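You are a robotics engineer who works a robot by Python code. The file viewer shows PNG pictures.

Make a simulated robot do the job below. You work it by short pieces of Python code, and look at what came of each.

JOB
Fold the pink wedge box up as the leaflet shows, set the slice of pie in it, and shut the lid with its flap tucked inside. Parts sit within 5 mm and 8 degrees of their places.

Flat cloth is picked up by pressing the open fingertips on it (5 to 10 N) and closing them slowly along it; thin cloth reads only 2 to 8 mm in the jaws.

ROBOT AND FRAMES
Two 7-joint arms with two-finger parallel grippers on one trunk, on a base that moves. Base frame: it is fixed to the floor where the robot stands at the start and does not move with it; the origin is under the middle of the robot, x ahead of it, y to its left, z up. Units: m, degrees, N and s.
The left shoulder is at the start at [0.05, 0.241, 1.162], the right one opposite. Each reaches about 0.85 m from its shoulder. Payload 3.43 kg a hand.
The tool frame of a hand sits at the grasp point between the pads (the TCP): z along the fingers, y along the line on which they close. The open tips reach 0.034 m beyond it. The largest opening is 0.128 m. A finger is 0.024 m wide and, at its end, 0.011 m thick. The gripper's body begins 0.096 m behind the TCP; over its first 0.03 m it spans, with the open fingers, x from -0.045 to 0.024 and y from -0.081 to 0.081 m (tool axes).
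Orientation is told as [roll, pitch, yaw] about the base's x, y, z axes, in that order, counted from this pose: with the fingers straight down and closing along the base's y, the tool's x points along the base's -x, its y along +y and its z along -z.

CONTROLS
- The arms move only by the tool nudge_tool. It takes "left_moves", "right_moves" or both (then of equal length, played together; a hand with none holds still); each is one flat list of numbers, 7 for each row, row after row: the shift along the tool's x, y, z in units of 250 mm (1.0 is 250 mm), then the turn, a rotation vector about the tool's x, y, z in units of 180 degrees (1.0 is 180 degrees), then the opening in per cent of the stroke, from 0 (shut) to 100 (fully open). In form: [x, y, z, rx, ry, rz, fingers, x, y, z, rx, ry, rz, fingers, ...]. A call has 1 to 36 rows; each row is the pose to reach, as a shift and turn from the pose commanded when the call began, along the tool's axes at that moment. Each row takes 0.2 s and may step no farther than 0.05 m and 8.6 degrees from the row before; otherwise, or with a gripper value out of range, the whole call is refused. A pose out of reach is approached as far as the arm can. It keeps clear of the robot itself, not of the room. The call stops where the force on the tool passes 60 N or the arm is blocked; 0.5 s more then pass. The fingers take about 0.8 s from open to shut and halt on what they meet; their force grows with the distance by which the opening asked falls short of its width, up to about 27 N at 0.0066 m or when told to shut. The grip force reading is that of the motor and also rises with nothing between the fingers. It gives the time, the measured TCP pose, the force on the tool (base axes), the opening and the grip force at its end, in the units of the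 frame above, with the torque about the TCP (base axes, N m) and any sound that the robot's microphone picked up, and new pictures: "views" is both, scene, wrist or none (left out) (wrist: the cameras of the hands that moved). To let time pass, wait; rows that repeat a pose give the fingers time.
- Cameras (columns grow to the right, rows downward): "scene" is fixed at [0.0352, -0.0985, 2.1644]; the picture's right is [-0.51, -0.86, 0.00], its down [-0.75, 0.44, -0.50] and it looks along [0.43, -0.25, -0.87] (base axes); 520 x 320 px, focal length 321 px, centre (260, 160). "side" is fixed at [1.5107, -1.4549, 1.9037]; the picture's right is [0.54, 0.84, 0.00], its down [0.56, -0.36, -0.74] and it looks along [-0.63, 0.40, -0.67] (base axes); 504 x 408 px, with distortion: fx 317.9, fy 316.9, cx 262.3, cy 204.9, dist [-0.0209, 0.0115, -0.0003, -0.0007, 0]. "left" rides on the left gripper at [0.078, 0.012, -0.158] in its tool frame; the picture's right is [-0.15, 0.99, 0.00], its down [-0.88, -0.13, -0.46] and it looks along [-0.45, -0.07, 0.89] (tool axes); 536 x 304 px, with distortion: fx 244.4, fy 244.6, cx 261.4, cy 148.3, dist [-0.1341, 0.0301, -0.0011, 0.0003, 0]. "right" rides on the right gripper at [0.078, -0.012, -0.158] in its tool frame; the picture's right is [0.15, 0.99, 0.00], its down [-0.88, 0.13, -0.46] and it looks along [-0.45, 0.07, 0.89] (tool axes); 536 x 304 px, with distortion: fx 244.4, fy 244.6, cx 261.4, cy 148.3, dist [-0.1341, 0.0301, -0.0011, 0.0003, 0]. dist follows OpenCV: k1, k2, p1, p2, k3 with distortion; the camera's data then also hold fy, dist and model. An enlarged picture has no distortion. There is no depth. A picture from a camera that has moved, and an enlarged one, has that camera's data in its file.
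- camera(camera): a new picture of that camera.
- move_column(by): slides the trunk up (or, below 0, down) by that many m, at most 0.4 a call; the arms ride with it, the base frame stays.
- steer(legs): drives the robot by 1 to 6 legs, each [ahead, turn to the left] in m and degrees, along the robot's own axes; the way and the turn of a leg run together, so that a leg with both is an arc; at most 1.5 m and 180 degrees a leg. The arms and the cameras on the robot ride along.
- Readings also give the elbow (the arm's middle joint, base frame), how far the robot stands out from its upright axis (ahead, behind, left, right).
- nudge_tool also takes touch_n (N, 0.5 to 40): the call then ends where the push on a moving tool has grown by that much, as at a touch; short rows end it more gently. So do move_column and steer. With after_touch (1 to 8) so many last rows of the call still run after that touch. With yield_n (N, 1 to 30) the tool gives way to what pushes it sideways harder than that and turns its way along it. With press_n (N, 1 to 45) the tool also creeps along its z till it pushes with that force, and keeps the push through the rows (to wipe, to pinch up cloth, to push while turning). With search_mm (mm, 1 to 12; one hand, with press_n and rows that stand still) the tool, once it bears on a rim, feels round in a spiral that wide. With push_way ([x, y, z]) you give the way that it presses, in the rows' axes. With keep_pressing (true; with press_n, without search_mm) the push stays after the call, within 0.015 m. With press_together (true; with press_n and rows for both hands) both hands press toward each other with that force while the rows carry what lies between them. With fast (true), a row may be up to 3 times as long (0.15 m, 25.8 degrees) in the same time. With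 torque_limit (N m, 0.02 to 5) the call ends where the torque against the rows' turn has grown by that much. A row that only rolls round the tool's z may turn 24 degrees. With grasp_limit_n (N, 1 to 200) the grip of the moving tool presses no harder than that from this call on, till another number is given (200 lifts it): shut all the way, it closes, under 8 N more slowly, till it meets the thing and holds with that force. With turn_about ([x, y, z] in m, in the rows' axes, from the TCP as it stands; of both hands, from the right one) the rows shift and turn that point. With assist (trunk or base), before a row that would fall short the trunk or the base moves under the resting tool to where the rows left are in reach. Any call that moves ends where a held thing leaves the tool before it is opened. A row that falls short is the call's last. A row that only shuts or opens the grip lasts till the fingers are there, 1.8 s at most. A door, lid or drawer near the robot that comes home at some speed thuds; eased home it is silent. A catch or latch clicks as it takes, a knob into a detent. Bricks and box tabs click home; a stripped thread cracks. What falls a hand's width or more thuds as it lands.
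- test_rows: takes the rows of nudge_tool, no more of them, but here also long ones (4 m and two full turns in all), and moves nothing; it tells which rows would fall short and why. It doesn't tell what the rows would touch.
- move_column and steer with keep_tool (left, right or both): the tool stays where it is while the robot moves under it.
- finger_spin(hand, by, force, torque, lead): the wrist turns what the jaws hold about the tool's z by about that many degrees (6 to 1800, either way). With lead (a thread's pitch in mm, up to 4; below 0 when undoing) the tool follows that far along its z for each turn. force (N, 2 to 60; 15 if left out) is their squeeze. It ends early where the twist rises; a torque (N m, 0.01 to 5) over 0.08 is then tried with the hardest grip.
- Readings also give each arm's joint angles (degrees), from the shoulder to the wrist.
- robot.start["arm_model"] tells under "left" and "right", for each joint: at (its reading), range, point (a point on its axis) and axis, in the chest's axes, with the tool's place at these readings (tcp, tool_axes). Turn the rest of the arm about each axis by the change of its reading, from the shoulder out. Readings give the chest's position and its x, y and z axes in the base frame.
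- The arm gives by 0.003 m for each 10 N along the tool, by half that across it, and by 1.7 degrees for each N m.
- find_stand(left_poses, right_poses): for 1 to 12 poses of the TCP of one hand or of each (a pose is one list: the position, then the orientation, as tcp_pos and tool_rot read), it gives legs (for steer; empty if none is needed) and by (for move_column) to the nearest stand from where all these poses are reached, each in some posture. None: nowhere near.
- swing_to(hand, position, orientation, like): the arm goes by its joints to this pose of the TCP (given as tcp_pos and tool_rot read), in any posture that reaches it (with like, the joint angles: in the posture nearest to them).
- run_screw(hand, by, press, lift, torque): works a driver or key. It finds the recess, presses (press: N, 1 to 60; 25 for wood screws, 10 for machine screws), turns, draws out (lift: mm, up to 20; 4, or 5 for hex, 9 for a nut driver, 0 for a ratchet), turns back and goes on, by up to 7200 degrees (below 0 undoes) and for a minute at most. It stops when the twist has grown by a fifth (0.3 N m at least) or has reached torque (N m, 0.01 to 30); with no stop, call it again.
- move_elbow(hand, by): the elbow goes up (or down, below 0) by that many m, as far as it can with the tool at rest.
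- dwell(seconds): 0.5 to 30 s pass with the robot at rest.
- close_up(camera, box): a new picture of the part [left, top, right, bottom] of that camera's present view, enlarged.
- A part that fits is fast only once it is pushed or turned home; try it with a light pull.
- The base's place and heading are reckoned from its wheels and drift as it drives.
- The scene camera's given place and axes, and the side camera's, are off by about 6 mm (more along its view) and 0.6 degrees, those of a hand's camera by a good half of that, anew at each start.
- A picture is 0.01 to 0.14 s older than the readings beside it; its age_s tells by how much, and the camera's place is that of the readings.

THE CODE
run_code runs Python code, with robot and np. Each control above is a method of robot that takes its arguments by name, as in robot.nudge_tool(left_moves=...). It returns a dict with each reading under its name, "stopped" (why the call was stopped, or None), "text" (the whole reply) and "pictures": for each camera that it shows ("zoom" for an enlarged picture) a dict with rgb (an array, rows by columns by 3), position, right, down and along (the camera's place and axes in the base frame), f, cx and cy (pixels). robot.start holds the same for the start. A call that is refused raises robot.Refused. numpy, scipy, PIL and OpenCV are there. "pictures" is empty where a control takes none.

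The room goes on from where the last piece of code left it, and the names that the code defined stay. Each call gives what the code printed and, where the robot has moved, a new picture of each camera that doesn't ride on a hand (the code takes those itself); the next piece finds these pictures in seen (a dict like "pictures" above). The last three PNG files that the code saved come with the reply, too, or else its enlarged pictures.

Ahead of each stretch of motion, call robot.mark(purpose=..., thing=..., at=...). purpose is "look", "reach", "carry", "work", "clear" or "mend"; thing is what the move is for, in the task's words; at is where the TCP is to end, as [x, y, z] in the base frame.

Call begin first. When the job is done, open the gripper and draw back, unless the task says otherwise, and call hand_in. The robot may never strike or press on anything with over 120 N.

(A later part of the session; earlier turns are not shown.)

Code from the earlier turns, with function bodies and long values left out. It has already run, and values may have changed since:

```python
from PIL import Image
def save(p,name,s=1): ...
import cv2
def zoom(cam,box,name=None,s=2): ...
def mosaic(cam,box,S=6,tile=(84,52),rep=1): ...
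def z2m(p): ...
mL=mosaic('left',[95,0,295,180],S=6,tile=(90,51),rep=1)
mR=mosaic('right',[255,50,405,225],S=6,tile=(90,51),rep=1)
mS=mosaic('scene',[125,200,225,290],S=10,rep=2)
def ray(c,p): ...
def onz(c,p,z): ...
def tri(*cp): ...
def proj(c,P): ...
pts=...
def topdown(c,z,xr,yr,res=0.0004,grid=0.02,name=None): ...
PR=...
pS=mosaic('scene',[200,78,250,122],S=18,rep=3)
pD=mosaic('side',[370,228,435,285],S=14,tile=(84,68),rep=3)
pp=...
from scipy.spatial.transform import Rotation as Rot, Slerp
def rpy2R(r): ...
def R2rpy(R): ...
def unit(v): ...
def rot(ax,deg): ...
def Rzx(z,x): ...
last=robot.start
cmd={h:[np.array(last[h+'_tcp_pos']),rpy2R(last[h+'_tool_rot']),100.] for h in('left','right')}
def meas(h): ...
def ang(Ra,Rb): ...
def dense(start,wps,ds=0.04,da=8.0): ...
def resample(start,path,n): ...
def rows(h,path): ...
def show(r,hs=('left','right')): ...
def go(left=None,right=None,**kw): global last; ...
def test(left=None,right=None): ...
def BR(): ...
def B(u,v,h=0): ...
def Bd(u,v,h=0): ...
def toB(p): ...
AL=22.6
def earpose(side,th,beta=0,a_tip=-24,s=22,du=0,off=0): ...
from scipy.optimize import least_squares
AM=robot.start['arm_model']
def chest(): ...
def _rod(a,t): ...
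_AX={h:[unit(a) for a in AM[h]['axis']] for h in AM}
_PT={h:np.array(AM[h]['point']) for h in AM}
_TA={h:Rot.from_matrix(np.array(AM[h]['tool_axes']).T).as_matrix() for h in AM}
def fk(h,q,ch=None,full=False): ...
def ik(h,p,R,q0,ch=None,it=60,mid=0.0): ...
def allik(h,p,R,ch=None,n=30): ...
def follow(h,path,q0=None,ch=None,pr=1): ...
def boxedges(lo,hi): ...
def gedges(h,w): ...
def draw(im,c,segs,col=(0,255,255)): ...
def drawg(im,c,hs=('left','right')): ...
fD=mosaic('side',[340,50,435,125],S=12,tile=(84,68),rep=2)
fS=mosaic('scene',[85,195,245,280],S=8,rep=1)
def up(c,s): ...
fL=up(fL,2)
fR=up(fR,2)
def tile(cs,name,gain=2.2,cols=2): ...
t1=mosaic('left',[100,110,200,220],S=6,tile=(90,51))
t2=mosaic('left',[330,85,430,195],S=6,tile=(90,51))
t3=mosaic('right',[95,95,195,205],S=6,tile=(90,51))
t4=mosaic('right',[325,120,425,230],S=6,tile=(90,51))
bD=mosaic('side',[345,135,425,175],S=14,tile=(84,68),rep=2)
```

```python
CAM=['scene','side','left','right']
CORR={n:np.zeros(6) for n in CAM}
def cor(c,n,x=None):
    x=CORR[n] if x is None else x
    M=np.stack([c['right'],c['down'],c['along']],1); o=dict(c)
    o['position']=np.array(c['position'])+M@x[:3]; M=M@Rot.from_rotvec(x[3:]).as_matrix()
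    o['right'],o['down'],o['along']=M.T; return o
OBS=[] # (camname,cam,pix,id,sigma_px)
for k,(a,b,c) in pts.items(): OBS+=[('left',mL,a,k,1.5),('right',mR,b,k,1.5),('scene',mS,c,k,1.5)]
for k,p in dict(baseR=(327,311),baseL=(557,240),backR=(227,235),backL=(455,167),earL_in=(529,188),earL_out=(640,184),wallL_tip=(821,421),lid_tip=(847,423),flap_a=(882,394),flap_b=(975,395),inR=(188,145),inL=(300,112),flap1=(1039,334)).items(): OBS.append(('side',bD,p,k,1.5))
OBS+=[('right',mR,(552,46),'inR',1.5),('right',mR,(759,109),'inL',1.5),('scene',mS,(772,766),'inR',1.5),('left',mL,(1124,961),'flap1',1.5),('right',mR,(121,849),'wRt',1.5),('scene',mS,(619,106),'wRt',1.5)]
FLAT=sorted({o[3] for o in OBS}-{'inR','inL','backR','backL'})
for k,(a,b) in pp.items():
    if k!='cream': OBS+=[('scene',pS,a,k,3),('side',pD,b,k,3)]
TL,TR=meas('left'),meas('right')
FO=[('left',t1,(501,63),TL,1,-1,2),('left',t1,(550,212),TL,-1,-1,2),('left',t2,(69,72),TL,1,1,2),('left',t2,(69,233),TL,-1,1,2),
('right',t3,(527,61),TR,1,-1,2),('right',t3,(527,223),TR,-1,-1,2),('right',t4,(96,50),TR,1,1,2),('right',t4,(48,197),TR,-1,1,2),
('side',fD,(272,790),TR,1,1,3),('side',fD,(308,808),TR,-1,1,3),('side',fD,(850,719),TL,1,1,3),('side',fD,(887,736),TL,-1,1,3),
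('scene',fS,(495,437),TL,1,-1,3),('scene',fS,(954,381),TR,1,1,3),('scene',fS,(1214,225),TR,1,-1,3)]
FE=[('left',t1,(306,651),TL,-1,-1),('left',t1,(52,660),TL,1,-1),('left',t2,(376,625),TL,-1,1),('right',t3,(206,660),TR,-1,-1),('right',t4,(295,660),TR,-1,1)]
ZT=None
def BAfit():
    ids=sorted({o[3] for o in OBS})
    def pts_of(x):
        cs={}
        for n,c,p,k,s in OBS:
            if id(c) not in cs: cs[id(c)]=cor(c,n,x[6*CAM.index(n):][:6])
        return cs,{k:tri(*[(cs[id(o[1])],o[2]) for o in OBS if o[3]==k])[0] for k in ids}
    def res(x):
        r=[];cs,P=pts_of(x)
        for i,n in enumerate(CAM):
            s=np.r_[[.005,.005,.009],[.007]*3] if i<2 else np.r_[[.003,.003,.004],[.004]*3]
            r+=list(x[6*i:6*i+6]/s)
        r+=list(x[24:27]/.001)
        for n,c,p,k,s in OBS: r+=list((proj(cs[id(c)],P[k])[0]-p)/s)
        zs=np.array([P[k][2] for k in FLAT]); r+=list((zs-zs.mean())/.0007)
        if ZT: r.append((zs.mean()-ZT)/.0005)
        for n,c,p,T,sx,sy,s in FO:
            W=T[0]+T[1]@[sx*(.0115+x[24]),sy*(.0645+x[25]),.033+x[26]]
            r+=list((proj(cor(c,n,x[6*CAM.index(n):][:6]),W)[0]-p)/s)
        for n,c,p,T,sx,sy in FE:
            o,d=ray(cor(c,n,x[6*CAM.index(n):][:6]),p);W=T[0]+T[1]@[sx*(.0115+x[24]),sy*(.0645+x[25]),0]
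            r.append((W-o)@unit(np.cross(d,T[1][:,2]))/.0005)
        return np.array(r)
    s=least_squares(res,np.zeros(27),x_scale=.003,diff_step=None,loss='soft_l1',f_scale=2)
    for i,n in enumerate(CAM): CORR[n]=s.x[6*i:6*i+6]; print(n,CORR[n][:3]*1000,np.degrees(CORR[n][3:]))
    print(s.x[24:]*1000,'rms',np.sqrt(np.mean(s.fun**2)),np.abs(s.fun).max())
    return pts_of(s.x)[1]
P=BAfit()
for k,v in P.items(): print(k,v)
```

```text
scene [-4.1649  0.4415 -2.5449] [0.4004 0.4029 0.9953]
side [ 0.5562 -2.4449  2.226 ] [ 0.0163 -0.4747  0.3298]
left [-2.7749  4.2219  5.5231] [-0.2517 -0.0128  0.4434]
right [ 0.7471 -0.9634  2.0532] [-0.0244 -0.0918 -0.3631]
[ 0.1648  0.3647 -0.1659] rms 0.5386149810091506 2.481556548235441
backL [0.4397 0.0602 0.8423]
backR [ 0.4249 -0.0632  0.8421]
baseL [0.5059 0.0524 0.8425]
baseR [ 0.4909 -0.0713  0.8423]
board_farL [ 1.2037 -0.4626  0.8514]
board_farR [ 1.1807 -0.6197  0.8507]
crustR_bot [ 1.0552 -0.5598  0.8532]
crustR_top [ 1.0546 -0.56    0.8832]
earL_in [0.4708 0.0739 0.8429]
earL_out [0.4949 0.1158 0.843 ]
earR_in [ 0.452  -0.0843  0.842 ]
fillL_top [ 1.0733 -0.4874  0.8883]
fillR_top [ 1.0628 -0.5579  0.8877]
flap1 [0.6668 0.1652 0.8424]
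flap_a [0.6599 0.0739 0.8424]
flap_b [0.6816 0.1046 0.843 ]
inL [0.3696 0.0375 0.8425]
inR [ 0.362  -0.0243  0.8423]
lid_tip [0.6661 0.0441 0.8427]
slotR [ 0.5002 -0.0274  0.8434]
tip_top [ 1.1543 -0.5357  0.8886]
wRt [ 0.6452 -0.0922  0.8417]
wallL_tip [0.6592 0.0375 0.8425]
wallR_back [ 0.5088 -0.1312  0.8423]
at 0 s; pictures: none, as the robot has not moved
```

```python
BO=np.array([0.4984,-0.0094,0.842]);BA=-6.9
TO=BO.copy();TA=BA
def toT(p): return (np.atleast_2d(p)-TO)@rot([0,0,1],TA)*1000
cL=cor(mL,'left');print('edge',[toT(onz(cL,p,0.8412))[0].round(1) for p in [(170,453),(1190,428),(670,438)]])
cR=cor(mR,'right')
print({k:toT(onz(cR,p,0.8425))[0,:2].round(1).tolist() for k,p in PR.items()})
PAN={ # name:(parent,hinge p0,p1 (rotation about p0->p1 folds up),polygon)
'base':(None,None,None,[(0,-61),(130,-6.5),(130,6.5),(0,61)]),
'wL':('base',(0,61),(130,6.5),[(0,61),(130,6.5),(154.8,66),(25,120.5)]),
'wR':('base',(130,-6.5),(0,-61),[(0,-61),(130,-6.5),(154.8,-66),(25,-120.5)]),
'eL':('wL',(0,61),(25,120.5),[(1,63.7),(-37.4,79.8),(-18.9,124.4),(4.3,127.6),(24.6,119.6)]),
'eR':('wR',(25,-120.5),(0,-61),[(1,-63.7),(-37.4,-79.8),(-18.9,-124.4),(4.3,-127.6),(24.6,-119.6)]),
'back':('base',(-.5,-61),(-.5,61),[(-.5,-62.3),(-67,-62.3),(-67,62.3),(-.5,62.3)]),
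'sp':('back',(-67,-58),(-67,58),[(-67,-58),(-71.4,-58),(-71.4,58),(-67,58)]),
'inn':('sp',(-71.4,-58),(-71.4,58),[(-71.4,-58),(-134,-31.1),(-134,-17),(-136,-15),(-136,15),(-134,17),(-134,31.1),(-71.4,58)]),
'lid':('wL',(25,120.5),(154.8,66),[(31.1,118.2),(154.8,66),(160.6,73),(112.7,197)]),
'flap':('lid',(112.7,197),(160.6,73),[(113.8,194.5),(146.4,194),(168.6,135.3),(149.8,102)])}
def boxmodel(A={}):
    T={};out={}
    for k,(par,a,b,poly) in PAN.items():
        if par is None: T[k]=(np.eye(3),np.zeros(3))
        else:
            a=np.r_[a,0.];b=np.r_[b,0.];Q=rot(b-a,A.get(k,0));R,t=T[par];T[k]=(R@Q,t+R@(a-Q@a))
        out[k]=np.array([B(*(T[k][0]@np.r_[p,0.]+T[k][1])) for p in poly])
    return out
ANG={}
def drawb(im,c,A=None):
    for k,Pp in boxmodel(ANG if A is None else A).items(): draw(im,c,list(zip(Pp,np.roll(Pp,1,0))),(0,255,0))
    return im
def gpts(h,p,R,g):
    w=g*.00128;P=[]
    for a,b in (boxedges([-.012,w/2,-.01],[.012,w/2+.011,.034])+boxedges([-.012,-w/2-.011,-.01],[.012,-w/2,.034])+boxedges([-.013,w/2,-.096],[.013,w/2+.017,-.005])+boxedges([-.013,-w/2-.017,-.096],[.013,-w/2,-.005])
      +boxedges([-.024,-max(.062,w/2+.017),-.15],[.024,max(.062,w/2+.017),-.096])+boxedges([-.045,-.02,-.15],[0,.02,-.1])+boxedges([.058,-.034,-.19],[.102,.034,-.145])+boxedges([-.036,-.036,-.275],[.036,.036,-.15])):
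        P.append(np.linspace(a,b,7))
    return np.vstack(P)@R.T+p
def tabclear(P):
    T=toT(P); du=-23.5-T[:,0];dz=T[:,2]+.6
    d=np.where((du>0)&(dz>0),np.hypot(du,dz),np.maximum(du,dz)); return d.min()
def jpath(h,q1,g,n=20,q0=None):
    q0=np.array(last[h+'_joint angles'] if q0 is None else q0)
    return [fk(h,q0+(q1-q0)*t)+(cmd[h][2]+(g-cmd[h][2])*t,) for t in np.linspace(0,1,n+1)[1:]]
p,R=earpose('right',0,0,a_tip=-62,du=-15)
q1,e=ik('right',p,R,[-5,38,-55,116,-85,-43,11]);print(q1,e)
pr=jpath('right',q1,16,22)
for w in pr: print(w[0],R2rpy(w[1]).round(),round(tabclear(gpts('right',*w))))
print(max(ang(a[1],b[1]) for a,b in zip(pr,pr[1:])))
test(right=pr)
```

```text
edge [array([-23.2, -69.6,  -0.8]), array([-20.8, 210.5,  -0.8]), array([-22.8,  68.2,  -0.8])]
{'baseR': [0.5, -61.8], 'baseL': [-0.2, 62.6], 'backR': [-66.4, -62.3], 'backL': [-66.8, 61.9], 'inR': [-133.5, -31.2], 'inL': [-133.7, 30.8], 'tab0': [-133.7, -17.1], 'tab1': [-135.5, -15.3], 'tab2': [-135.5, 14.7], 'tab3': [-133.6, 16.8], 'earRin': [-37.2, -79.8], 'earRo': [-18.4, -124.0], 'earRo2': [4.2, -127.4], 'wRb': [25.4, -119.6], 'wRt': [155.6, -65.1], 'tipR': [130.3, -5.8], 'tipL': [129.8, 7.2], 'wLtip': [154.2, 66.3], 'lidtip': [160.5, 73.3]}
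[-10.0713  41.0978 -55.3325 119.0815 -87.4101 -46.6638  15.2807] 1.9114663308243126e-09
[ 0.4157 -0.1286  1.0805] [ 7.  2. -5.] 199
[ 0.4174 -0.1009  1.0557] [ 13.   6. -11.] 170
[ 0.4177 -0.074   1.0343] [ 19.  11. -17.] 149
[ 0.417  -0.0486  1.0161] [ 24.  17. -22.] 136
[ 0.4159 -0.0249  1.001 ] [ 28.  24. -27.] 130
[ 0.4149 -0.0035  0.9886] [ 31.  31. -33.] 128
[0.4143 0.0153 0.9785] [ 33.  39. -38.] 130
[0.4144 0.031  0.9704] [ 33.  48. -45.] 120
[0.4153 0.0435 0.9636] [ 31.  57. -53.] 111
[0.4171 0.0525 0.9578] [ 25.  65. -65.] 103
[0.4197 0.0578 0.9523] [ 10.  73. -86.] 93
[0.4228 0.0593 0.9468] [ -23.   77. -124.] 84
[0.4261 0.0569 0.9407] [ -60.   74. -166.] 74
[0.4294 0.0507 0.9337] [-79.  67. 170.] 61
[0.432  0.0407 0.9257] [-88.  59. 156.] 54
[0.4334 0.027  0.9164] [-92.  49. 146.] 45
[0.4332 0.01   0.9059] [-93.  40. 139.] 36
[ 0.4307 -0.0102  0.8942] [-94.  32. 132.] 27
[ 0.4256 -0.0333  0.8816] [-94.  23. 126.] 20
[ 0.4172 -0.0587  0.8684] [-93.  15. 119.] 14
[ 0.4054 -0.0862  0.855 ] [-92.   7. 113.] 22
[ 0.3897 -0.1153  0.842 ] [-90.   0. 106.] 36
11.342181172952067
right hand would fall short: row 18, 19, 20, 21, 22 (row 18: joint 3, 5 at its end (1 is at the shoulder); short by 0.006 m and 52.0 degrees; another posture of the arm reaches the last pose; with assist the robot looks for a place from which the rows are in reach)
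at 0 s; pictures: scene, side
```

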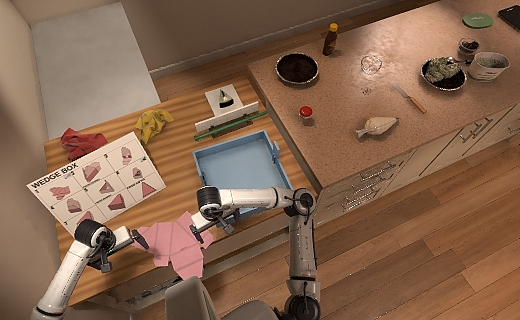

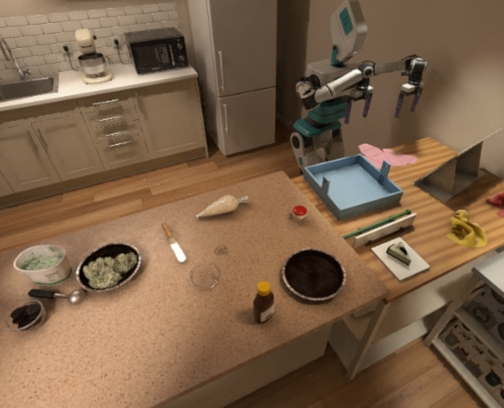

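```python
def blankclear(Pts,A=None,skip=()):
    best=(1e9,None)
    for k,V in boxmodel(ANG if A is None else A).items():
        if k in skip: continue
        e1=unit(V[1]-V[0]);n=unit(np.cross(e1,V[2]-V[0]));e2=np.cross(n,e1)
        L=(Pts-V[0])@np.stack([e1,e2,n],1)*1000;W=((V-V[0])@np.stack([e1,e2],1)*1000)
        a=W;b=np.roll(W,-1,0);d=b-a
        rel=L[:,None,:2]-a[None];t=np.clip((rel*d).sum(2)/(d*d).sum(1),0,1);de=np.linalg.norm(rel-t[...,None]*d,axis=2).min(1)
        cr=((a[None,:,1]>L[:,None,1])!=(b[None,:,1]>L[:,None,1]))&(L[:,None,0]<a[None,:,0]+rel[...,1]*d[None,:,0]/np.where(np.abs(d[None,:,1])<1e-9,1e-9,d[None,:,1]))
        de[cr.sum(1)%2==1]=0
        D=np.hypot(de,L[:,2]).min()
        if D<best[0]: best=(round(float(D),1),k)
    return best
def toppinch(a=105,h=50,tilt=0,du=-15):
    ax=Bd(np.cos(np.radians(AL)),np.sin(np.radians(AL)))
    z=-np.array([0,0,1.])*np.cos(np.radians(tilt))+ax*np.sin(np.radians(tilt))
    return B(du,-61,h)+ax*a/1000-z*.034,Rzx(z,ax+[0,0,1.])
p,R=earpose('right',0,0,a_tip=-62,du=-15)
pv=np.array([0.37,-0.17,0.93])
for like in ([-5,38,-55,116,-85,-43,11],[25,50,-85,116,-75,-60,15],[-20,20,-35,116,-90,-20,5]):
    q1,e=ik('right',pv,R,like);print('q1',q1.round(),e)
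    pr=jpath('right',q1,100,10)
    for w in pr: print('   ',w[0],round(tabclear(gpts('right',*w))),blankclear(gpts('right',*w)))
    path=dense((pv,R,100),[(p,R,16)])+[earpose('right',t,0,du=-15)+(0,) for t in list(range(0,126,6))+list(range(120,89,-6))]
    n=len(path)
    path+=dense(path[-1],[toppinch(40,55,55)+(20,),toppinch()+(20,)])
    follow('right',path,q1,pr=4)
```

```text
q1 [-17.  59. -47. 139. -77. -50.  11.] 1.8989180098593902e-07
    [ 0.409  -0.1005  1.051 ] 165 (171.0, 'eR')
    [ 0.3989 -0.0495  1.0134] 143 (120.4, 'inn')
    [ 0.3887 -0.009   0.9933] 157 (91.1, 'inn')
    [0.383  0.0169 0.9855] 144 (105.3, 'inn')
    [0.3836 0.0256 0.984 ] 129 (126.4, 'back')
    [0.3889 0.0162 0.9826] 109 (106.4, 'eR')
    [ 0.3951 -0.0108  0.9771] 83 (77.0, 'back')
    [ 0.3972 -0.0531  0.9656] 63 (51.7, 'back')
    [ 0.3901 -0.1076  0.9489] 47 (42.5, 'eR')
    [ 0.37 -0.17  0.93] 51 (69.0, 'eR')
0 [-15.  52. -50. 133. -80. -48.  11.] err 0.0000 elbow [ 0.01 -0.48  0.96]
4 [ -5.  37. -54. 116. -82. -43.   6.] err 0.0000 elbow [ 0.04 -0.42  0.91]
8 [ -4.  38. -56. 118. -79. -45. -20.] err 0.0000 elbow [ 0.05 -0.42  0.91]
12 [ -2.  38. -58. 119. -77. -47. -46.] err 0.0000 elbow [ 0.05 -0.42  0.91]
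16 [  0.  38. -61. 119. -76. -49. -72.] err 0.0000 elbow [ 0.06 -0.42  0.91]
20 [  2.  37. -64. 119. -76. -51. -97.] err 0.0000 elbow [ 0.07 -0.41  0.9 ]
24 [   4.   37.  -66.  118.  -76.  -53. -114.] err 0.0000 elbow [ 0.08 -0.41  0.9 ]
28 [  2.  38. -63. 119. -76. -51. -90.] err 0.0000 elbow [ 0.07 -0.42  0.91]
32 [  17.   35.  -59.  131.  -23.  -65. -120.] err 0.0000 elbow [ 0.14 -0.4   0.91]
36 [  46.   23.  -53.  117.   26.  -93. -133.] err 0.0000 elbow [ 0.27 -0.35  0.97]
40 [  70.    8.  -58.   72.   56. -103. -145.] err 0.0000 elbow [ 0.35 -0.27  1.07]
41 [  77.    2.  -60.   53.   61. -104. -151.] err 0.0000 elbow [ 0.35 -0.23  1.1 ]
q1 [ 18.  66. -86. 139. -74. -67.  16.] 1.4692689233944666e-07
    [ 0.414  -0.1038  1.0526] 166 (172.6, 'eR')
    [ 0.4086 -0.0551  1.0128] 137 (121.3, 'inn')
    [ 0.4004 -0.015   0.9884] 143 (83.9, 'inn')
    [0.3937 0.0125 0.9765] 132 (89.6, 'inn')
    [0.3909 0.0245 0.9727] 117 (110.8, 'inn')
    [0.3922 0.0188 0.9717] 98 (96.7, 'back')
    [ 0.3956 -0.005   0.9688] 77 (72.1, 'back')
    [ 0.3967 -0.0463  0.9608] 59 (46.9, 'back')
    [ 0.3899 -0.1026  0.947 ] 45 (40.4, 'eR')
    [ 0.37 -0.17  0.93] 51 (69.0, 'eR')
0 [ 17.  59. -86. 133. -75. -67.  16.] err 0.0000 elbow [ 0.1  -0.5   0.99]
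4 [ 19.  45. -83. 116. -73. -63.  11.] err 0.0000 elbow [ 0.13 -0.44  0.94]
8 [ 20.  45. -83. 118. -72. -63. -15.] err 0.0000 elbow [ 0.13 -0.45  0.94]
12 [ 20.  44. -84. 119. -71. -64. -40.] err 0.0000 elbow [ 0.13 -0.44  0.94]
16 [ 21.  43. -84. 119. -70. -65. -66.] err 0.0000 elbow [ 0.14 -0.44  0.94]
20 [ 21.  42. -85. 119. -70. -66. -91.] err 0.0000 elbow [ 0.14 -0.43  0.93]
24 [  21.   40.  -86.  118.  -70.  -67. -110.] err 0.0000 elbow [ 0.14 -0.43  0.93]
28 [ 18.  42. -81. 119. -71. -63. -86.] err 0.0000 elbow [ 0.13 -0.43  0.93]
32 [  29.   39.  -71.  131.  -22.  -69. -109.] err 0.0000 elbow [ 0.18 -0.42  0.95]
36 [  54.   28.  -62.  117.   31.  -89. -125.] err 0.0000 elbow [ 0.29 -0.37  1.  ]
40 [  75.   11.  -65.   72.   63.  -99. -142.] err 0.0000 elbow [ 0.35 -0.28  1.09]
41 [  80.    3.  -67.   53.   68. -101. -150.] err 0.0000 elbow [ 0.36 -0.24  1.11]
q1 [-39.  34. -19. 139. -78. -21.  -0.] 8.799685770146618e-06
    [ 0.3988 -0.0926  1.0511] 168 (172.8, 'eR')
    [ 0.3763 -0.0342  1.0168] 159 (122.6, 'inn')
    [0.3551 0.0128 1.004 ] 185 (112.3, 'inn')
    [0.3435 0.0435 1.0062] 184 (145.1, 'inn')
    [0.3447 0.0546 1.0141] 172 (143.4, 'inn')
    [0.357  0.0446 1.0183] 137 (125.6, 'inn')
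    [0.3742 0.014  1.012 ] 117 (96.1, 'inn')
    [ 0.3873 -0.0348  0.9927] 92 (74.2, 'inn')
    [ 0.3879 -0.0978  0.9632] 62 (53.4, 'back')
    [ 0.37 -0.17  0.93] 51 (69.0, 'eR')
0 [-36.  29. -22. 133. -87. -20.   5.] err 0.0000 elbow [-0.1  -0.39  0.93]
4 [-23.  20. -29. 116. -96. -19.   5.] err 0.0000 elbow [-0.05 -0.34  0.88]
8 [-24.  19. -29. 118. -92. -18. -24.] err 0.0000 elbow [-0.05 -0.33  0.88]
12 [-23.  19. -30. 119. -88. -19. -53.] err 0.0000 elbow [-0.05 -0.33  0.88]
16 [-21.  20. -34. 119. -85. -23. -79.] err 0.0000 elbow [-0.04 -0.34  0.88]
20 [ -19.   22.  -38.  119.  -84.  -27. -103.] err 0.0000 elbow [-0.03 -0.35  0.88]
24 [ -17.   23.  -41.  118.  -84.  -30. -120.] err 0.0000 elbow [-0.02 -0.35  0.88]
28 [-17.  25. -40. 119. -83. -30. -97.] err 0.0000 elbow [-0.02 -0.36  0.88]
32 [   6.   27.  -46.  131.  -22.  -60. -134.] err 0.0000 elbow [ 0.09 -0.37  0.88]
36 [  39.   17.  -45.  117.   19.  -97. -142.] err 0.0000 elbow [ 0.25 -0.32  0.94]
40 [  66.    5.  -50.   72.   48. -107. -148.] err 0.0000 elbow [ 0.34 -0.25  1.05]
41 [  74.   -0.  -53.   53.   53. -107. -153.] err 0.0000 elbow [ 0.35 -0.22  1.09]
at 0 s; pictures: none, as the robot has not moved
```

```python
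pv=np.array([0.37,-0.165,0.925])
q1,e=ik('right',pv,R,[12,45,-72,116,-78,-55,13]);print(q1)
robot.mark(purpose='reach',thing="wedge box's right side wall",at=[float(a) for a in p])
last=robot.swing_to(hand='right',position=pv.tolist(),orientation=R2rpy(R).tolist(),like=q1.tolist());show(last)
cmd['right']=[pv.copy(),R.copy(),100.]
print(last['chest position'],last['right_elbow'])
RLh=rpy2R([0,0,BA]);pLh=B(35,25,34+8)
pathL=dense(cmd['left'],[(pLh+[0,0.01,0.05],RLh,0),(pLh,RLh,0,2)])
pathR=dense(cmd['right'],[(p,R,16)])
test(left=pathL);test(right=pathR+[earpose('right',t,0,du=-15)+(0,) for t in range(0,136,8)])
```

```text
[  3.8198  63.1472 -70.966  138.4694 -75.4494 -61.3703  13.5954]
t 4.5 stopped: None
  left [0.4974, 0.1507, 1.0964] [0.0, 0.0, 0.0] F [0.5, 0.4, 0.0] M [-0.01, -0.02, 0.0] w 0.1279 0.0 q [109.2, 29.5, -87.3, 82.0, -74.8, 104.1, -125.2]
  right [0.3707, -0.1648, 0.9251] [-89.8, -0.2, 105.7] F [0.3, 0.0, 0.7] M [0.01, -0.01, -0.01] w 0.1281 0.1 q [0.3, 62.4, -67.0, 138.4, -75.5, -59.5, 13.0]
[-0.0007, -0.0007, 1.1613] [0.0609, -0.5069, 1.0051]
every row is in reach
every row is in reach
at 4 s; pictures: scene, side
```

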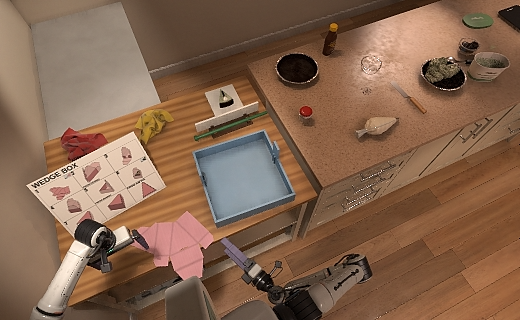

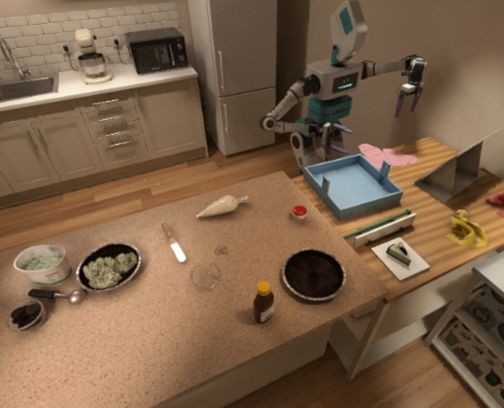

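```python
def shot(cam,Pw=None,size=900,pad=8,rep=1):
    base=robot.camera(camera=cam)['pictures'][cam];H,W=base['rgb'].shape[:2]
    if Pw is None: Pw=np.vstack(list(boxmodel(ANG).values()))
    c=cor(base,cam);c.pop('dist',None)
    Pw=np.atleast_2d(Pw);Pw=Pw[(Pw-c['position'])@c['along']>0.02]
    uv=proj(c,Pw);lo=np.maximum(uv.min(0)-pad,0);hi=np.minimum(uv.max(0)+pad,[W,H])
    box=[int(lo[0]),int(lo[1]),int(hi[0]),int(hi[1])]
    S=int(max(2,round(size/max(box[2]-box[0],box[3]-box[1]))))
    k=min(6,S);mm=mosaic(cam,box,S=S,tile=(int(W/k),int(H/k)),rep=rep)
    o=cor(mm,cam);o['raw']=mm;o['name']=cam;return o
V={}
def look(cam,Pw=None,size=900,gain=1.3,box=True,grip=False,pad=8,rep=1,name=None):
    c=shot(cam,Pw,size,pad,rep);V[cam]=c;im=cv2.convertScaleAbs(c['rgb'],alpha=gain)
    if box: drawb(im,c)
    if grip: drawg(im,c)
    Image.fromarray(im).save(name or 'v_'+cam+'.png');return c
cR1=look('right',name='a.png')
robot.mark(purpose='reach',thing="wedge box's floor and right side wall",at=pLh.tolist())
go(left=pathL,right=pathR)
cL2=look('left',grip=True);cR2=look('right',grip=True,pad=25)
```

```text
t 6.6 stopped: None
  left [0.533, 0.0095, 0.8819] [0.1, 0.3, -6.7] F [0.1, -0.1, 0.0] M [0.01, -0.01, 0.0] w 0.0 20.5 q [88.5, 5.9, -96.1, 64.2, -88.6, 83.9, -128.4]
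  right [0.3899, -0.1138, 0.8409] [-90.0, 0.3, 105.7] F [-0.6, -0.2, 0.5] M [-0.01, 0.04, 0.01] w 0.0209 0.0 q [3.0, 45.7, -71.0, 118.8, -82.1, -57.5, 16.3]
  > left joints allow a turn about the tool's z of: [40.0, -300.0]
  > right joints allow a turn about the tool's z of: [150.0, -190.0]
  err left [-3.1499 -1.7141 -2.1   ] 0.37
  err right [ 0.1849  1.513  -1.1   ] 0.3
at 7 s; pictures: scene, side, a.png, v_left.png, v_right.png
```

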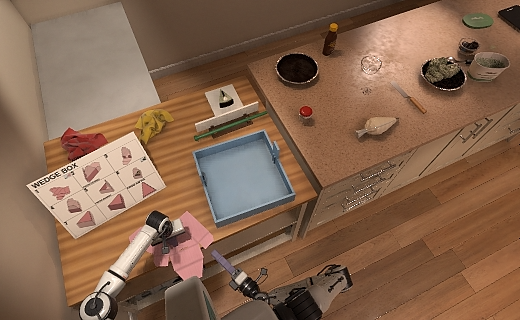

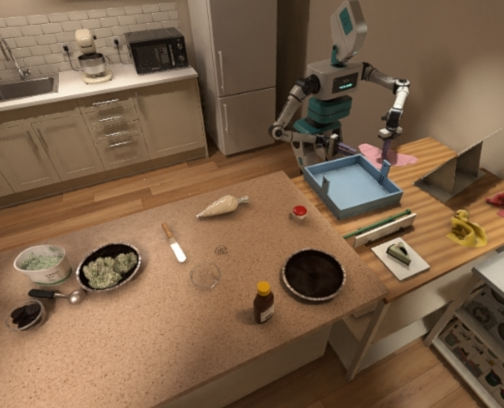

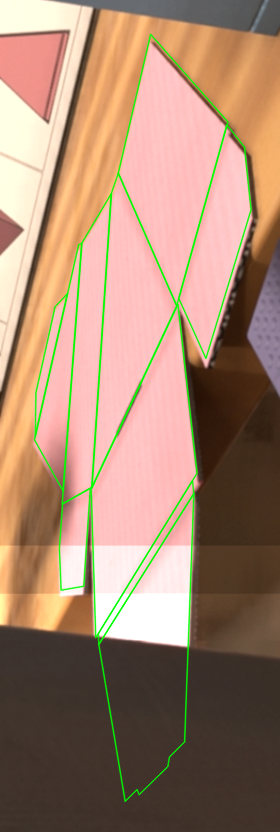

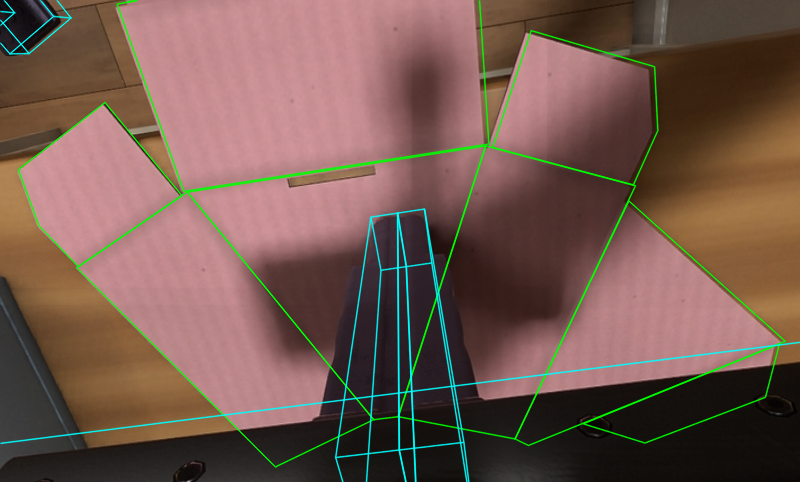

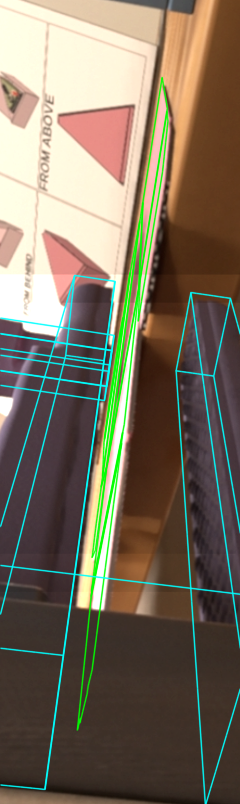

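```python
def sync(*hs):
    for h in hs: cmd[h][0],cmd[h][1]=meas(h)
sync('left','right')
p0,Q0,_=cmd['left']
robot.mark(purpose='work',thing='wedge box (hold its floor down and draw it to the edge)',at=(p0+Bd(-.015,0,-.007)).tolist())
path=[(p0,Q0,0)]*5+[(p0+Bd(-.016*t,0),Q0,0) for t in(.2,.45,.75,1)]
go(left=path,press_n=6,keep_pressing=True)
sync('left');show(last,['right'])
BO=TO+Bd(-.015,0);BO[2]=0.841
look('left',grip=True);look('scene',grip=True)
```

```text
t 8.8 stopped: None
  left [0.5182, 0.0116, 0.8744] [0.1, -0.3, -6.7] F [1.5, -0.8, 5.2] M [0.01, -0.05, 0.03] w 0.0 20.9 q [88.1, 8.1, -96.6, 69.9, -89.6, 82.8, -124.9]
  > left_still pressing with: 6
  > left joints allow a turn about the tool's z of: [40.0, -290.0]
  err left [ 1.0841  0.1778 -7.5   ] 0.6
t 8.8 stopped: None
  right [0.3897, -0.114, 0.8411] [-90.0, 0.3, 105.7] F [-0.5, 0.0, -1.1] M [-0.01, 0.01, 0.02] w 0.0209 0.0 q [3.0, 45.8, -71.0, 118.9, -82.1, -57.5, 16.3]
  > left_still pressing with: 6
  > left joints allow a turn about the tool's z of: [40.0, -290.0]
at 9 s; pictures: scene, side, v_left.png, v_scene.png
```

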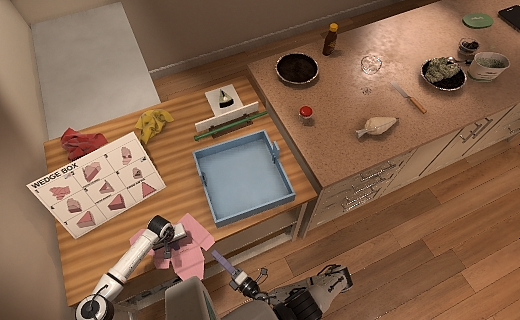

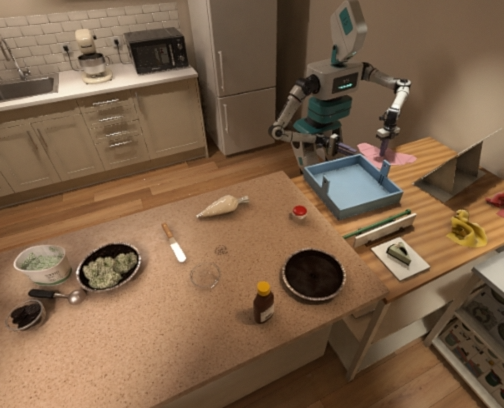

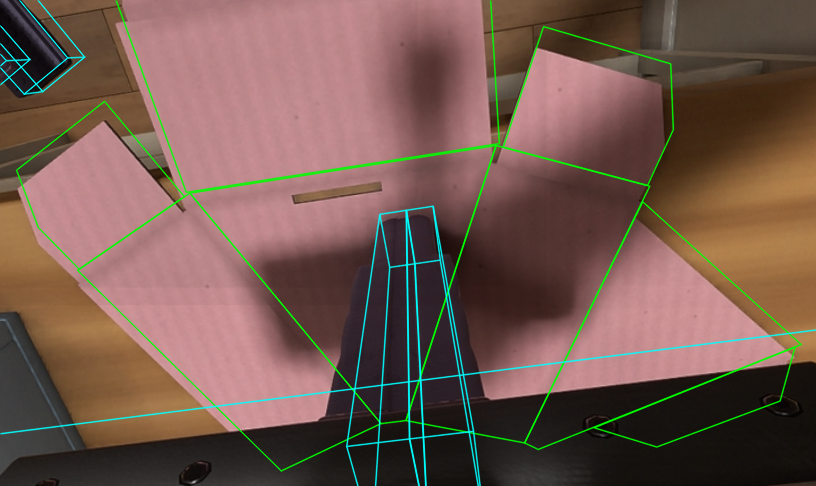

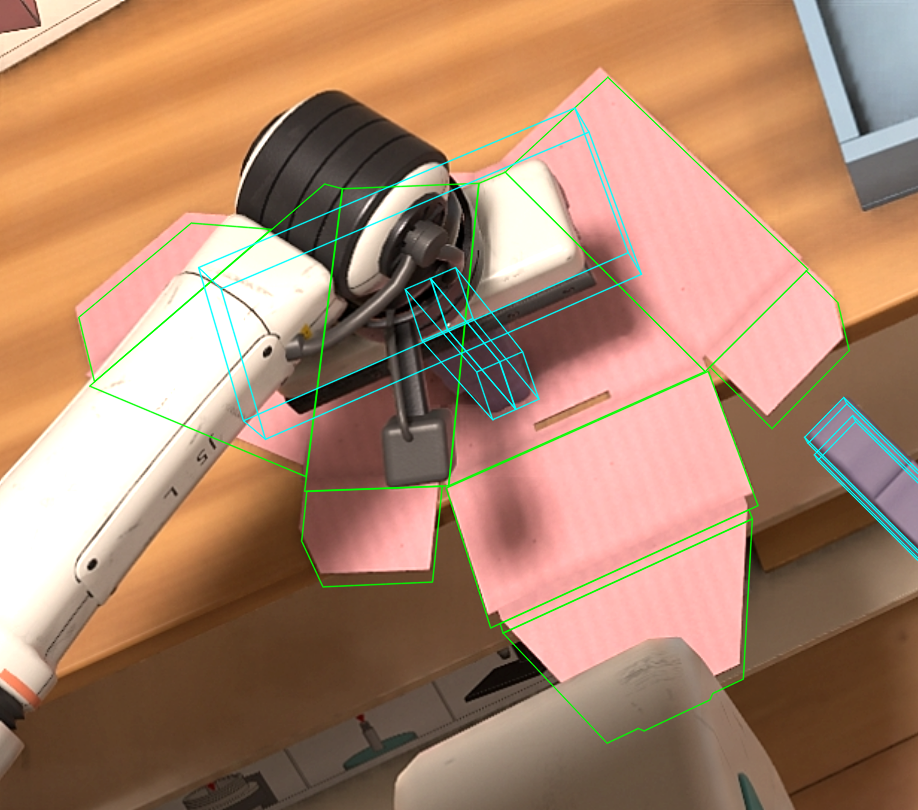

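```python
def fit(obs,free,prior=None):
    global BO,BA
    B0,A0,G0=BO.copy(),BA,dict(ANG)
    def setx(x):
        global BO,BA
        BO=B0.copy();BA=A0
        for k,v in zip(free,x):
            if k in 'xyz': BO['xyz'.index(k)]+=v/1000
            elif k=='yaw': BA=A0+v
            else: ANG[k]=G0.get(k,0)+v
    def res(x):
        setx(x);M=boxmodel(ANG);r=[]
        for c,pn,i,p in obs:
            c=V[c] if isinstance(c,str) else c
            if isinstance(i,tuple):
                o,d=ray(c,p);a,b=M[pn][list(i)];r.append((a-o)@unit(np.cross(d,b-a))*1000)
            else:
                W=M[pn][i];r+=list((proj(c,W)[0]-p)*((W-c['position'])@c['along'])/c['f']*1000)
        return np.r_[r,np.array(x)*.003]
    s=least_squares(res,np.zeros(len(free)),diff_step=None);setx(s.x)
    print('BO',BO,'BA %.2f'%BA,'T',toT(BO).round(1),{k:round(float(v),1) for k,v in ANG.items()},'res',s.fun[:-len(free)].round(1))
fit([('left','eR',1,(103,121)),('left','eL',1,(537,48)),('left','eL',2,(661,84)),('left','back',1,(116,23)),('left','eR',2,(18,191)),('left','wR',3,(79,285))],['x','y','z','yaw'])
BO[2]=0.8404
fit([('scene','eR',1,(767,415)),('scene','eL',1,(431,570)),('scene','wR',2,(600,68)),('scene','back',2,(488,613)),('scene','flap',2,(187,213))],['x','y','yaw'])
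r=robot.camera(camera='left');print(r.keys(),r['text'])
c=r['pictures']['left'];print(c['position'],c['along'])
look('left',[B(-50,-70),B(10,-60),B(10,-140),B(-50,-130)],name='a.png');look('right',[B(-40,-70),B(10,-60,-30),B(10,-140,20),B(-20,-130,-30)],name='b.png',gain=2)
```

```text
BO [ 0.4898 -0.011   0.8416] BA -6.71 T [[-8.3 -2.6 -0.4]] {} res [ 0.5  0.4 -0.3  0.   0.3 -0.2 -0.3  0.2  0.  -0.8 -0.3  0.3]
BO [ 0.4896 -0.0085  0.8404] BA -6.51 T [[-8.8 -0.2 -1.6]] {} res [ 0.2 -0.2 -0.6 -0.2  0.7 -0.9 -0.   0.7 -0.3  0.5]
dict_keys(['stopped', 'text', 'taken', 'pictures']) taken
[0.4419 0.0324 1.0363] [ 0.4443 -0.1189 -0.888 ]
at 9 s; pictures: a.png, b.png
```

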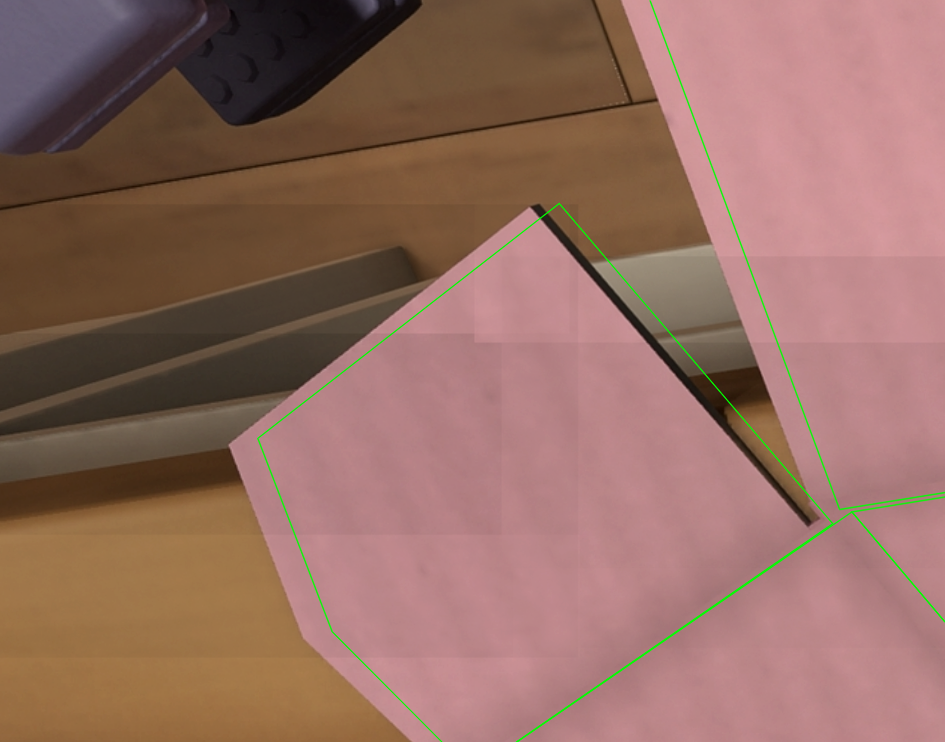

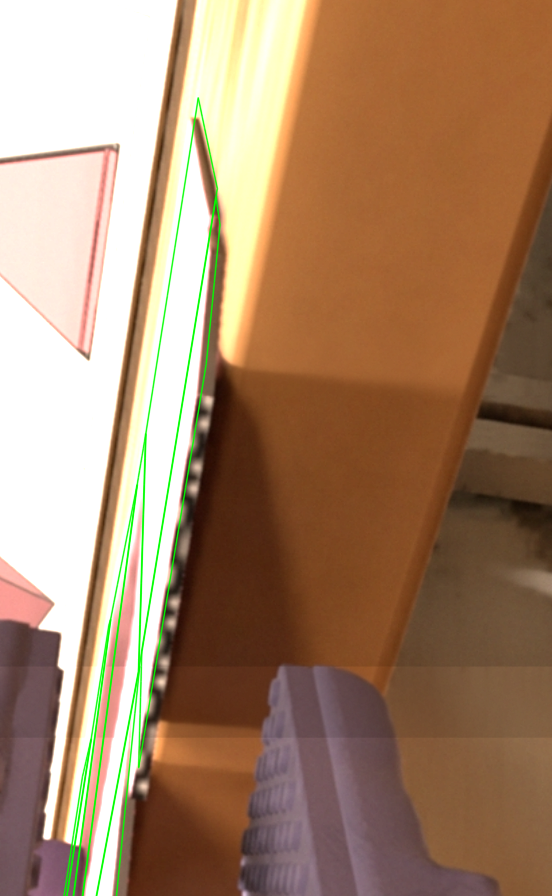

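```python
BO=np.array([0.4897,-0.0085,0.8406]);BA=-6.65
def rollpath(side,ths,g=2.7,a0=-34):
    return [earpose(side,t,0,a_tip=np.interp(t,[10,35,55,85],[a0,a0+5,a0+7,-16]),s=np.interp(t,[30,80],[22,26]))+(g,) for t in ths]
pg,Rg=earpose('right',0,0,a_tip=-34)
robot.mark(purpose='reach',thing="wedge box's right side wall",at=pg.tolist())
go(right=[(pg-Rg[:,2]*0.008,Rg,12),(pg,Rg,6),(pg,Rg,2.7)])
look('left',[B(-50,-70),B(10,-60),B(10,-140),B(-50,-130)],name='a.png',size=600);look('right',[B(-40,-70),B(10,-60,-30),B(10,-140,20),B(-20,-130,-30)],name='b.png',gain=1.5,size=600)
```

```text
t 10.7 stopped: None
  right [0.423, -0.1097, 0.8427] [-90.1, -0.3, 106.1] F [0.3, -0.2, -1.3] M [-0.03, 0.02, -0.01] w 0.0033 0.1 q [7.6, 43.8, -70.0, 116.1, -77.8, -54.6, 16.3]
  > left_still pressing with: 6
  > right joints allow a turn about the tool's z of: [160.0, -190.0]
  err right [-0.2994 -0.7711  2.1   ] 0.35
at 11 s; pictures: scene, side, a.png, b.png
```

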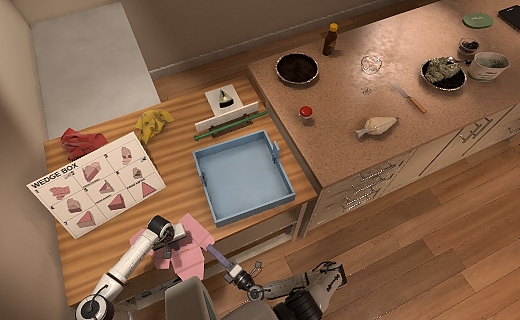

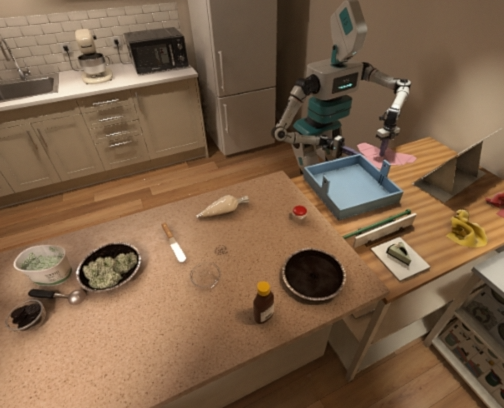

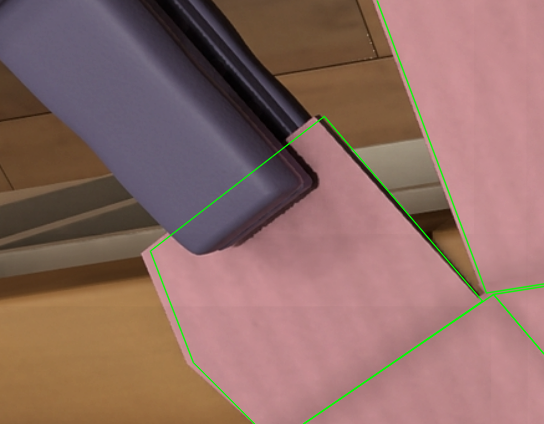

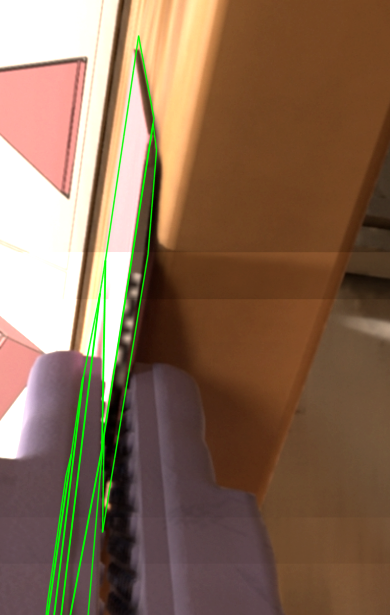

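```python
def soft(h,k=0.5):
    p,R=meas(h);cmd[h][0]=cmd[h][0]+k*(p-cmd[h][0]);cmd[h][1]=Slerp([0,1],Rot.from_matrix([cmd[h][1],R]))(k).as_matrix()
soft('right',0.6)
path=rollpath('right',[4,9,15,22,29,36,43,50,57,64,71,78,85,92,99,105,110,114])
robot.mark(purpose='work',thing="wedge box's right side wall",at=path[-1][0].tolist())
go(right=path);show(last,['left'])
ANG['wR']=110
look('left',size=700);look('right',size=700);look('scene',size=700)
```

```text
t 14.7 stopped: None
  right [0.4333, -0.0748, 0.8645] [90.0, 65.8, -74.4] F [0.2, -1.8, -0.5] M [0.04, 0.02, -0.08] w 0.0036 0.8 q [19.4, 39.7, -80.8, 117.4, -68.9, -62.9, -104.7]
  > left_still pressing with: 6
  > right joints allow a turn about the tool's z of: [290.0, -70.0]
  err right [ 1.6452 -2.1385  0.1478] 0.4
t 14.7 stopped: None
  left [0.518, 0.0126, 0.8767] [0.1, -0.1, -6.8] F [1.2, 1.6, 5.7] M [0.04, -0.05, -0.01] w 0.0 20.0 q [88.1, 8.1, -96.6, 69.7, -89.6, 82.9, -125.0]
  > left_still pressing with: 6
  > right joints allow a turn about the tool's z of: [290.0, -70.0]
at 15 s; pictures: scene, side, v_left.png, v_right.png, v_scene.png
```

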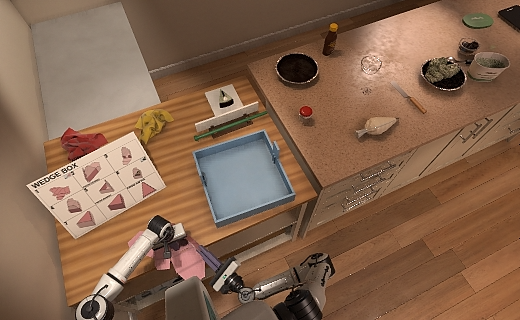

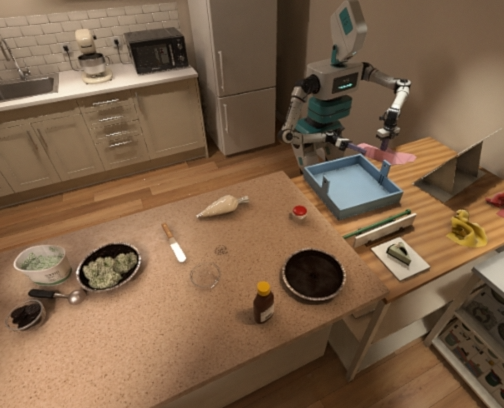

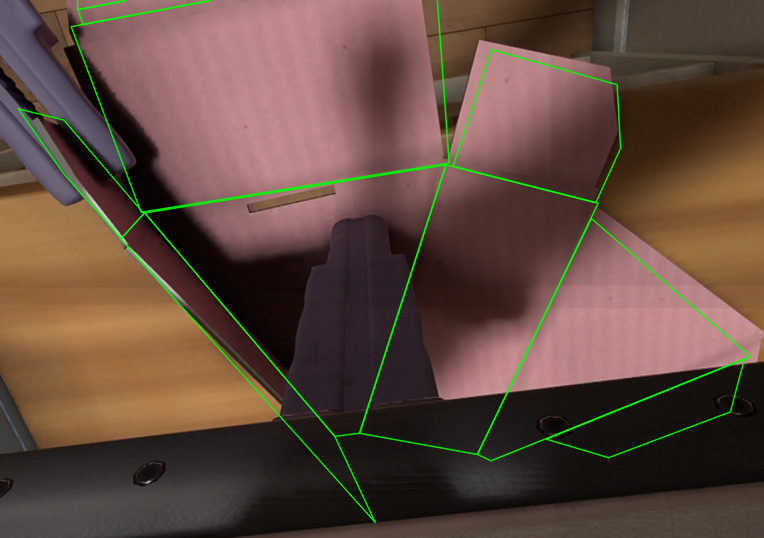

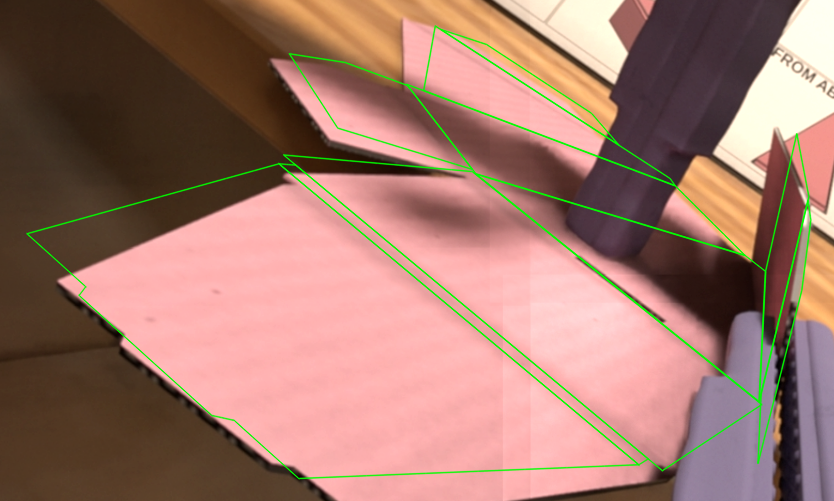

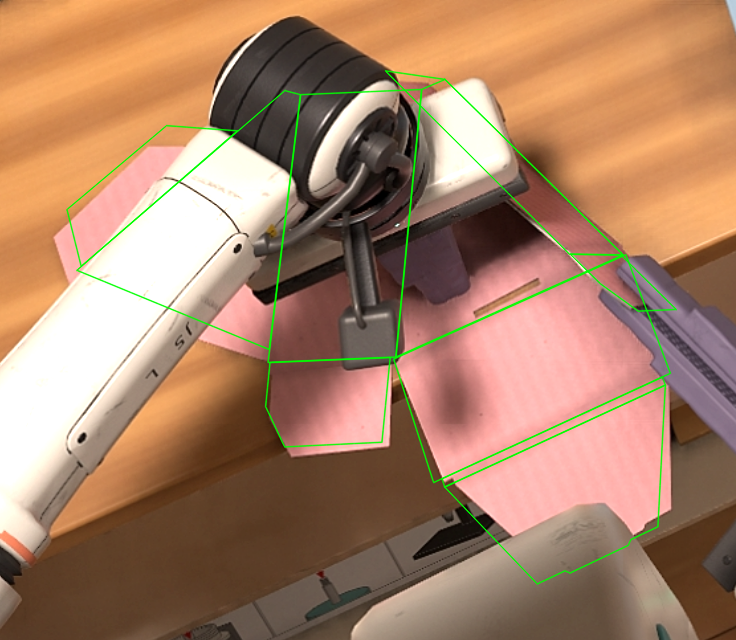

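```python
fit([('left','eL',1,(479,40)),('left','eL',2,(610,68)),('left','wR',3,(126,247)),('right','eL',2,(271,59)),('right','eL',1,(330,142)),('right','inn',6,(57,283)),('right','lid',3,(403,18)),('right','wR',2,(777,129)),('right','back',2,(283,174)),('scene','eL',1,(388,447)),('scene','eL',2,(291,457)),('scene','flap',1,(54,238)),('scene','inn',1,(672,509))],['x','y','z','yaw','wR'])
path=[earpose('right',t,0,a_tip=-16,s=26)+(g,) for t,g in((110,5),(104,8),(98,11),(93,12))]
print(path[0][0]-cmd['right'][0],ang(path[0][1],cmd['right'][1]))
go(right=path);show(last,['left'])
ANG['wR']=90
look('left',size=700);look('right',size=700)
```

```text
BO [ 0.4918 -0.0085  0.8375] BA -2.82 T [[-6.7  0.1 -4.5]] {'wR': 110.1} res [ 0.9  0.1  0.1 -0.9  1.3  0.8 -0.2  0.5  0.  -0.3  0.8 -0.2  0.4 -0.4  0.6 -0.2  0.4  0.3  0.8 -0.   0.5  0.6  0.8 -0.1 -0.1  1. ]
[ 0.007  -0.0053 -0.0024] 5.5392803873821395
t 16.0 stopped: None
  right [0.4406, -0.0855, 0.8636] [85.4, 87.3, -74.8] F [-1.0, -0.5, -0.5] M [0.03, 0.02, 0.0] w 0.0144 0.2 q [18.8, 44.3, -77.5, 117.6, -69.9, -55.0, -79.2]
  > left_still pressing with: 6
  > right joints allow a turn about the tool's z of: [300.0, -100.0]
  err right [-0.6423 -0.4345  0.1024] 0.38
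t 16.0 stopped: None
  left [0.5179, 0.0125, 0.8767] [0.1, -0.1, -6.8] F [2.1, 1.2, 5.4] M [0.06, -0.02, -0.02] w 0.0 20.7 q [88.1, 8.1, -96.6, 69.7, -89.6, 82.9, -125.0]
  > left_still pressing with: 6
  > right joints allow a turn about the tool's z of: [300.0, -100.0]
at 16 s; pictures: scene, side, v_left.png, v_right.png
```

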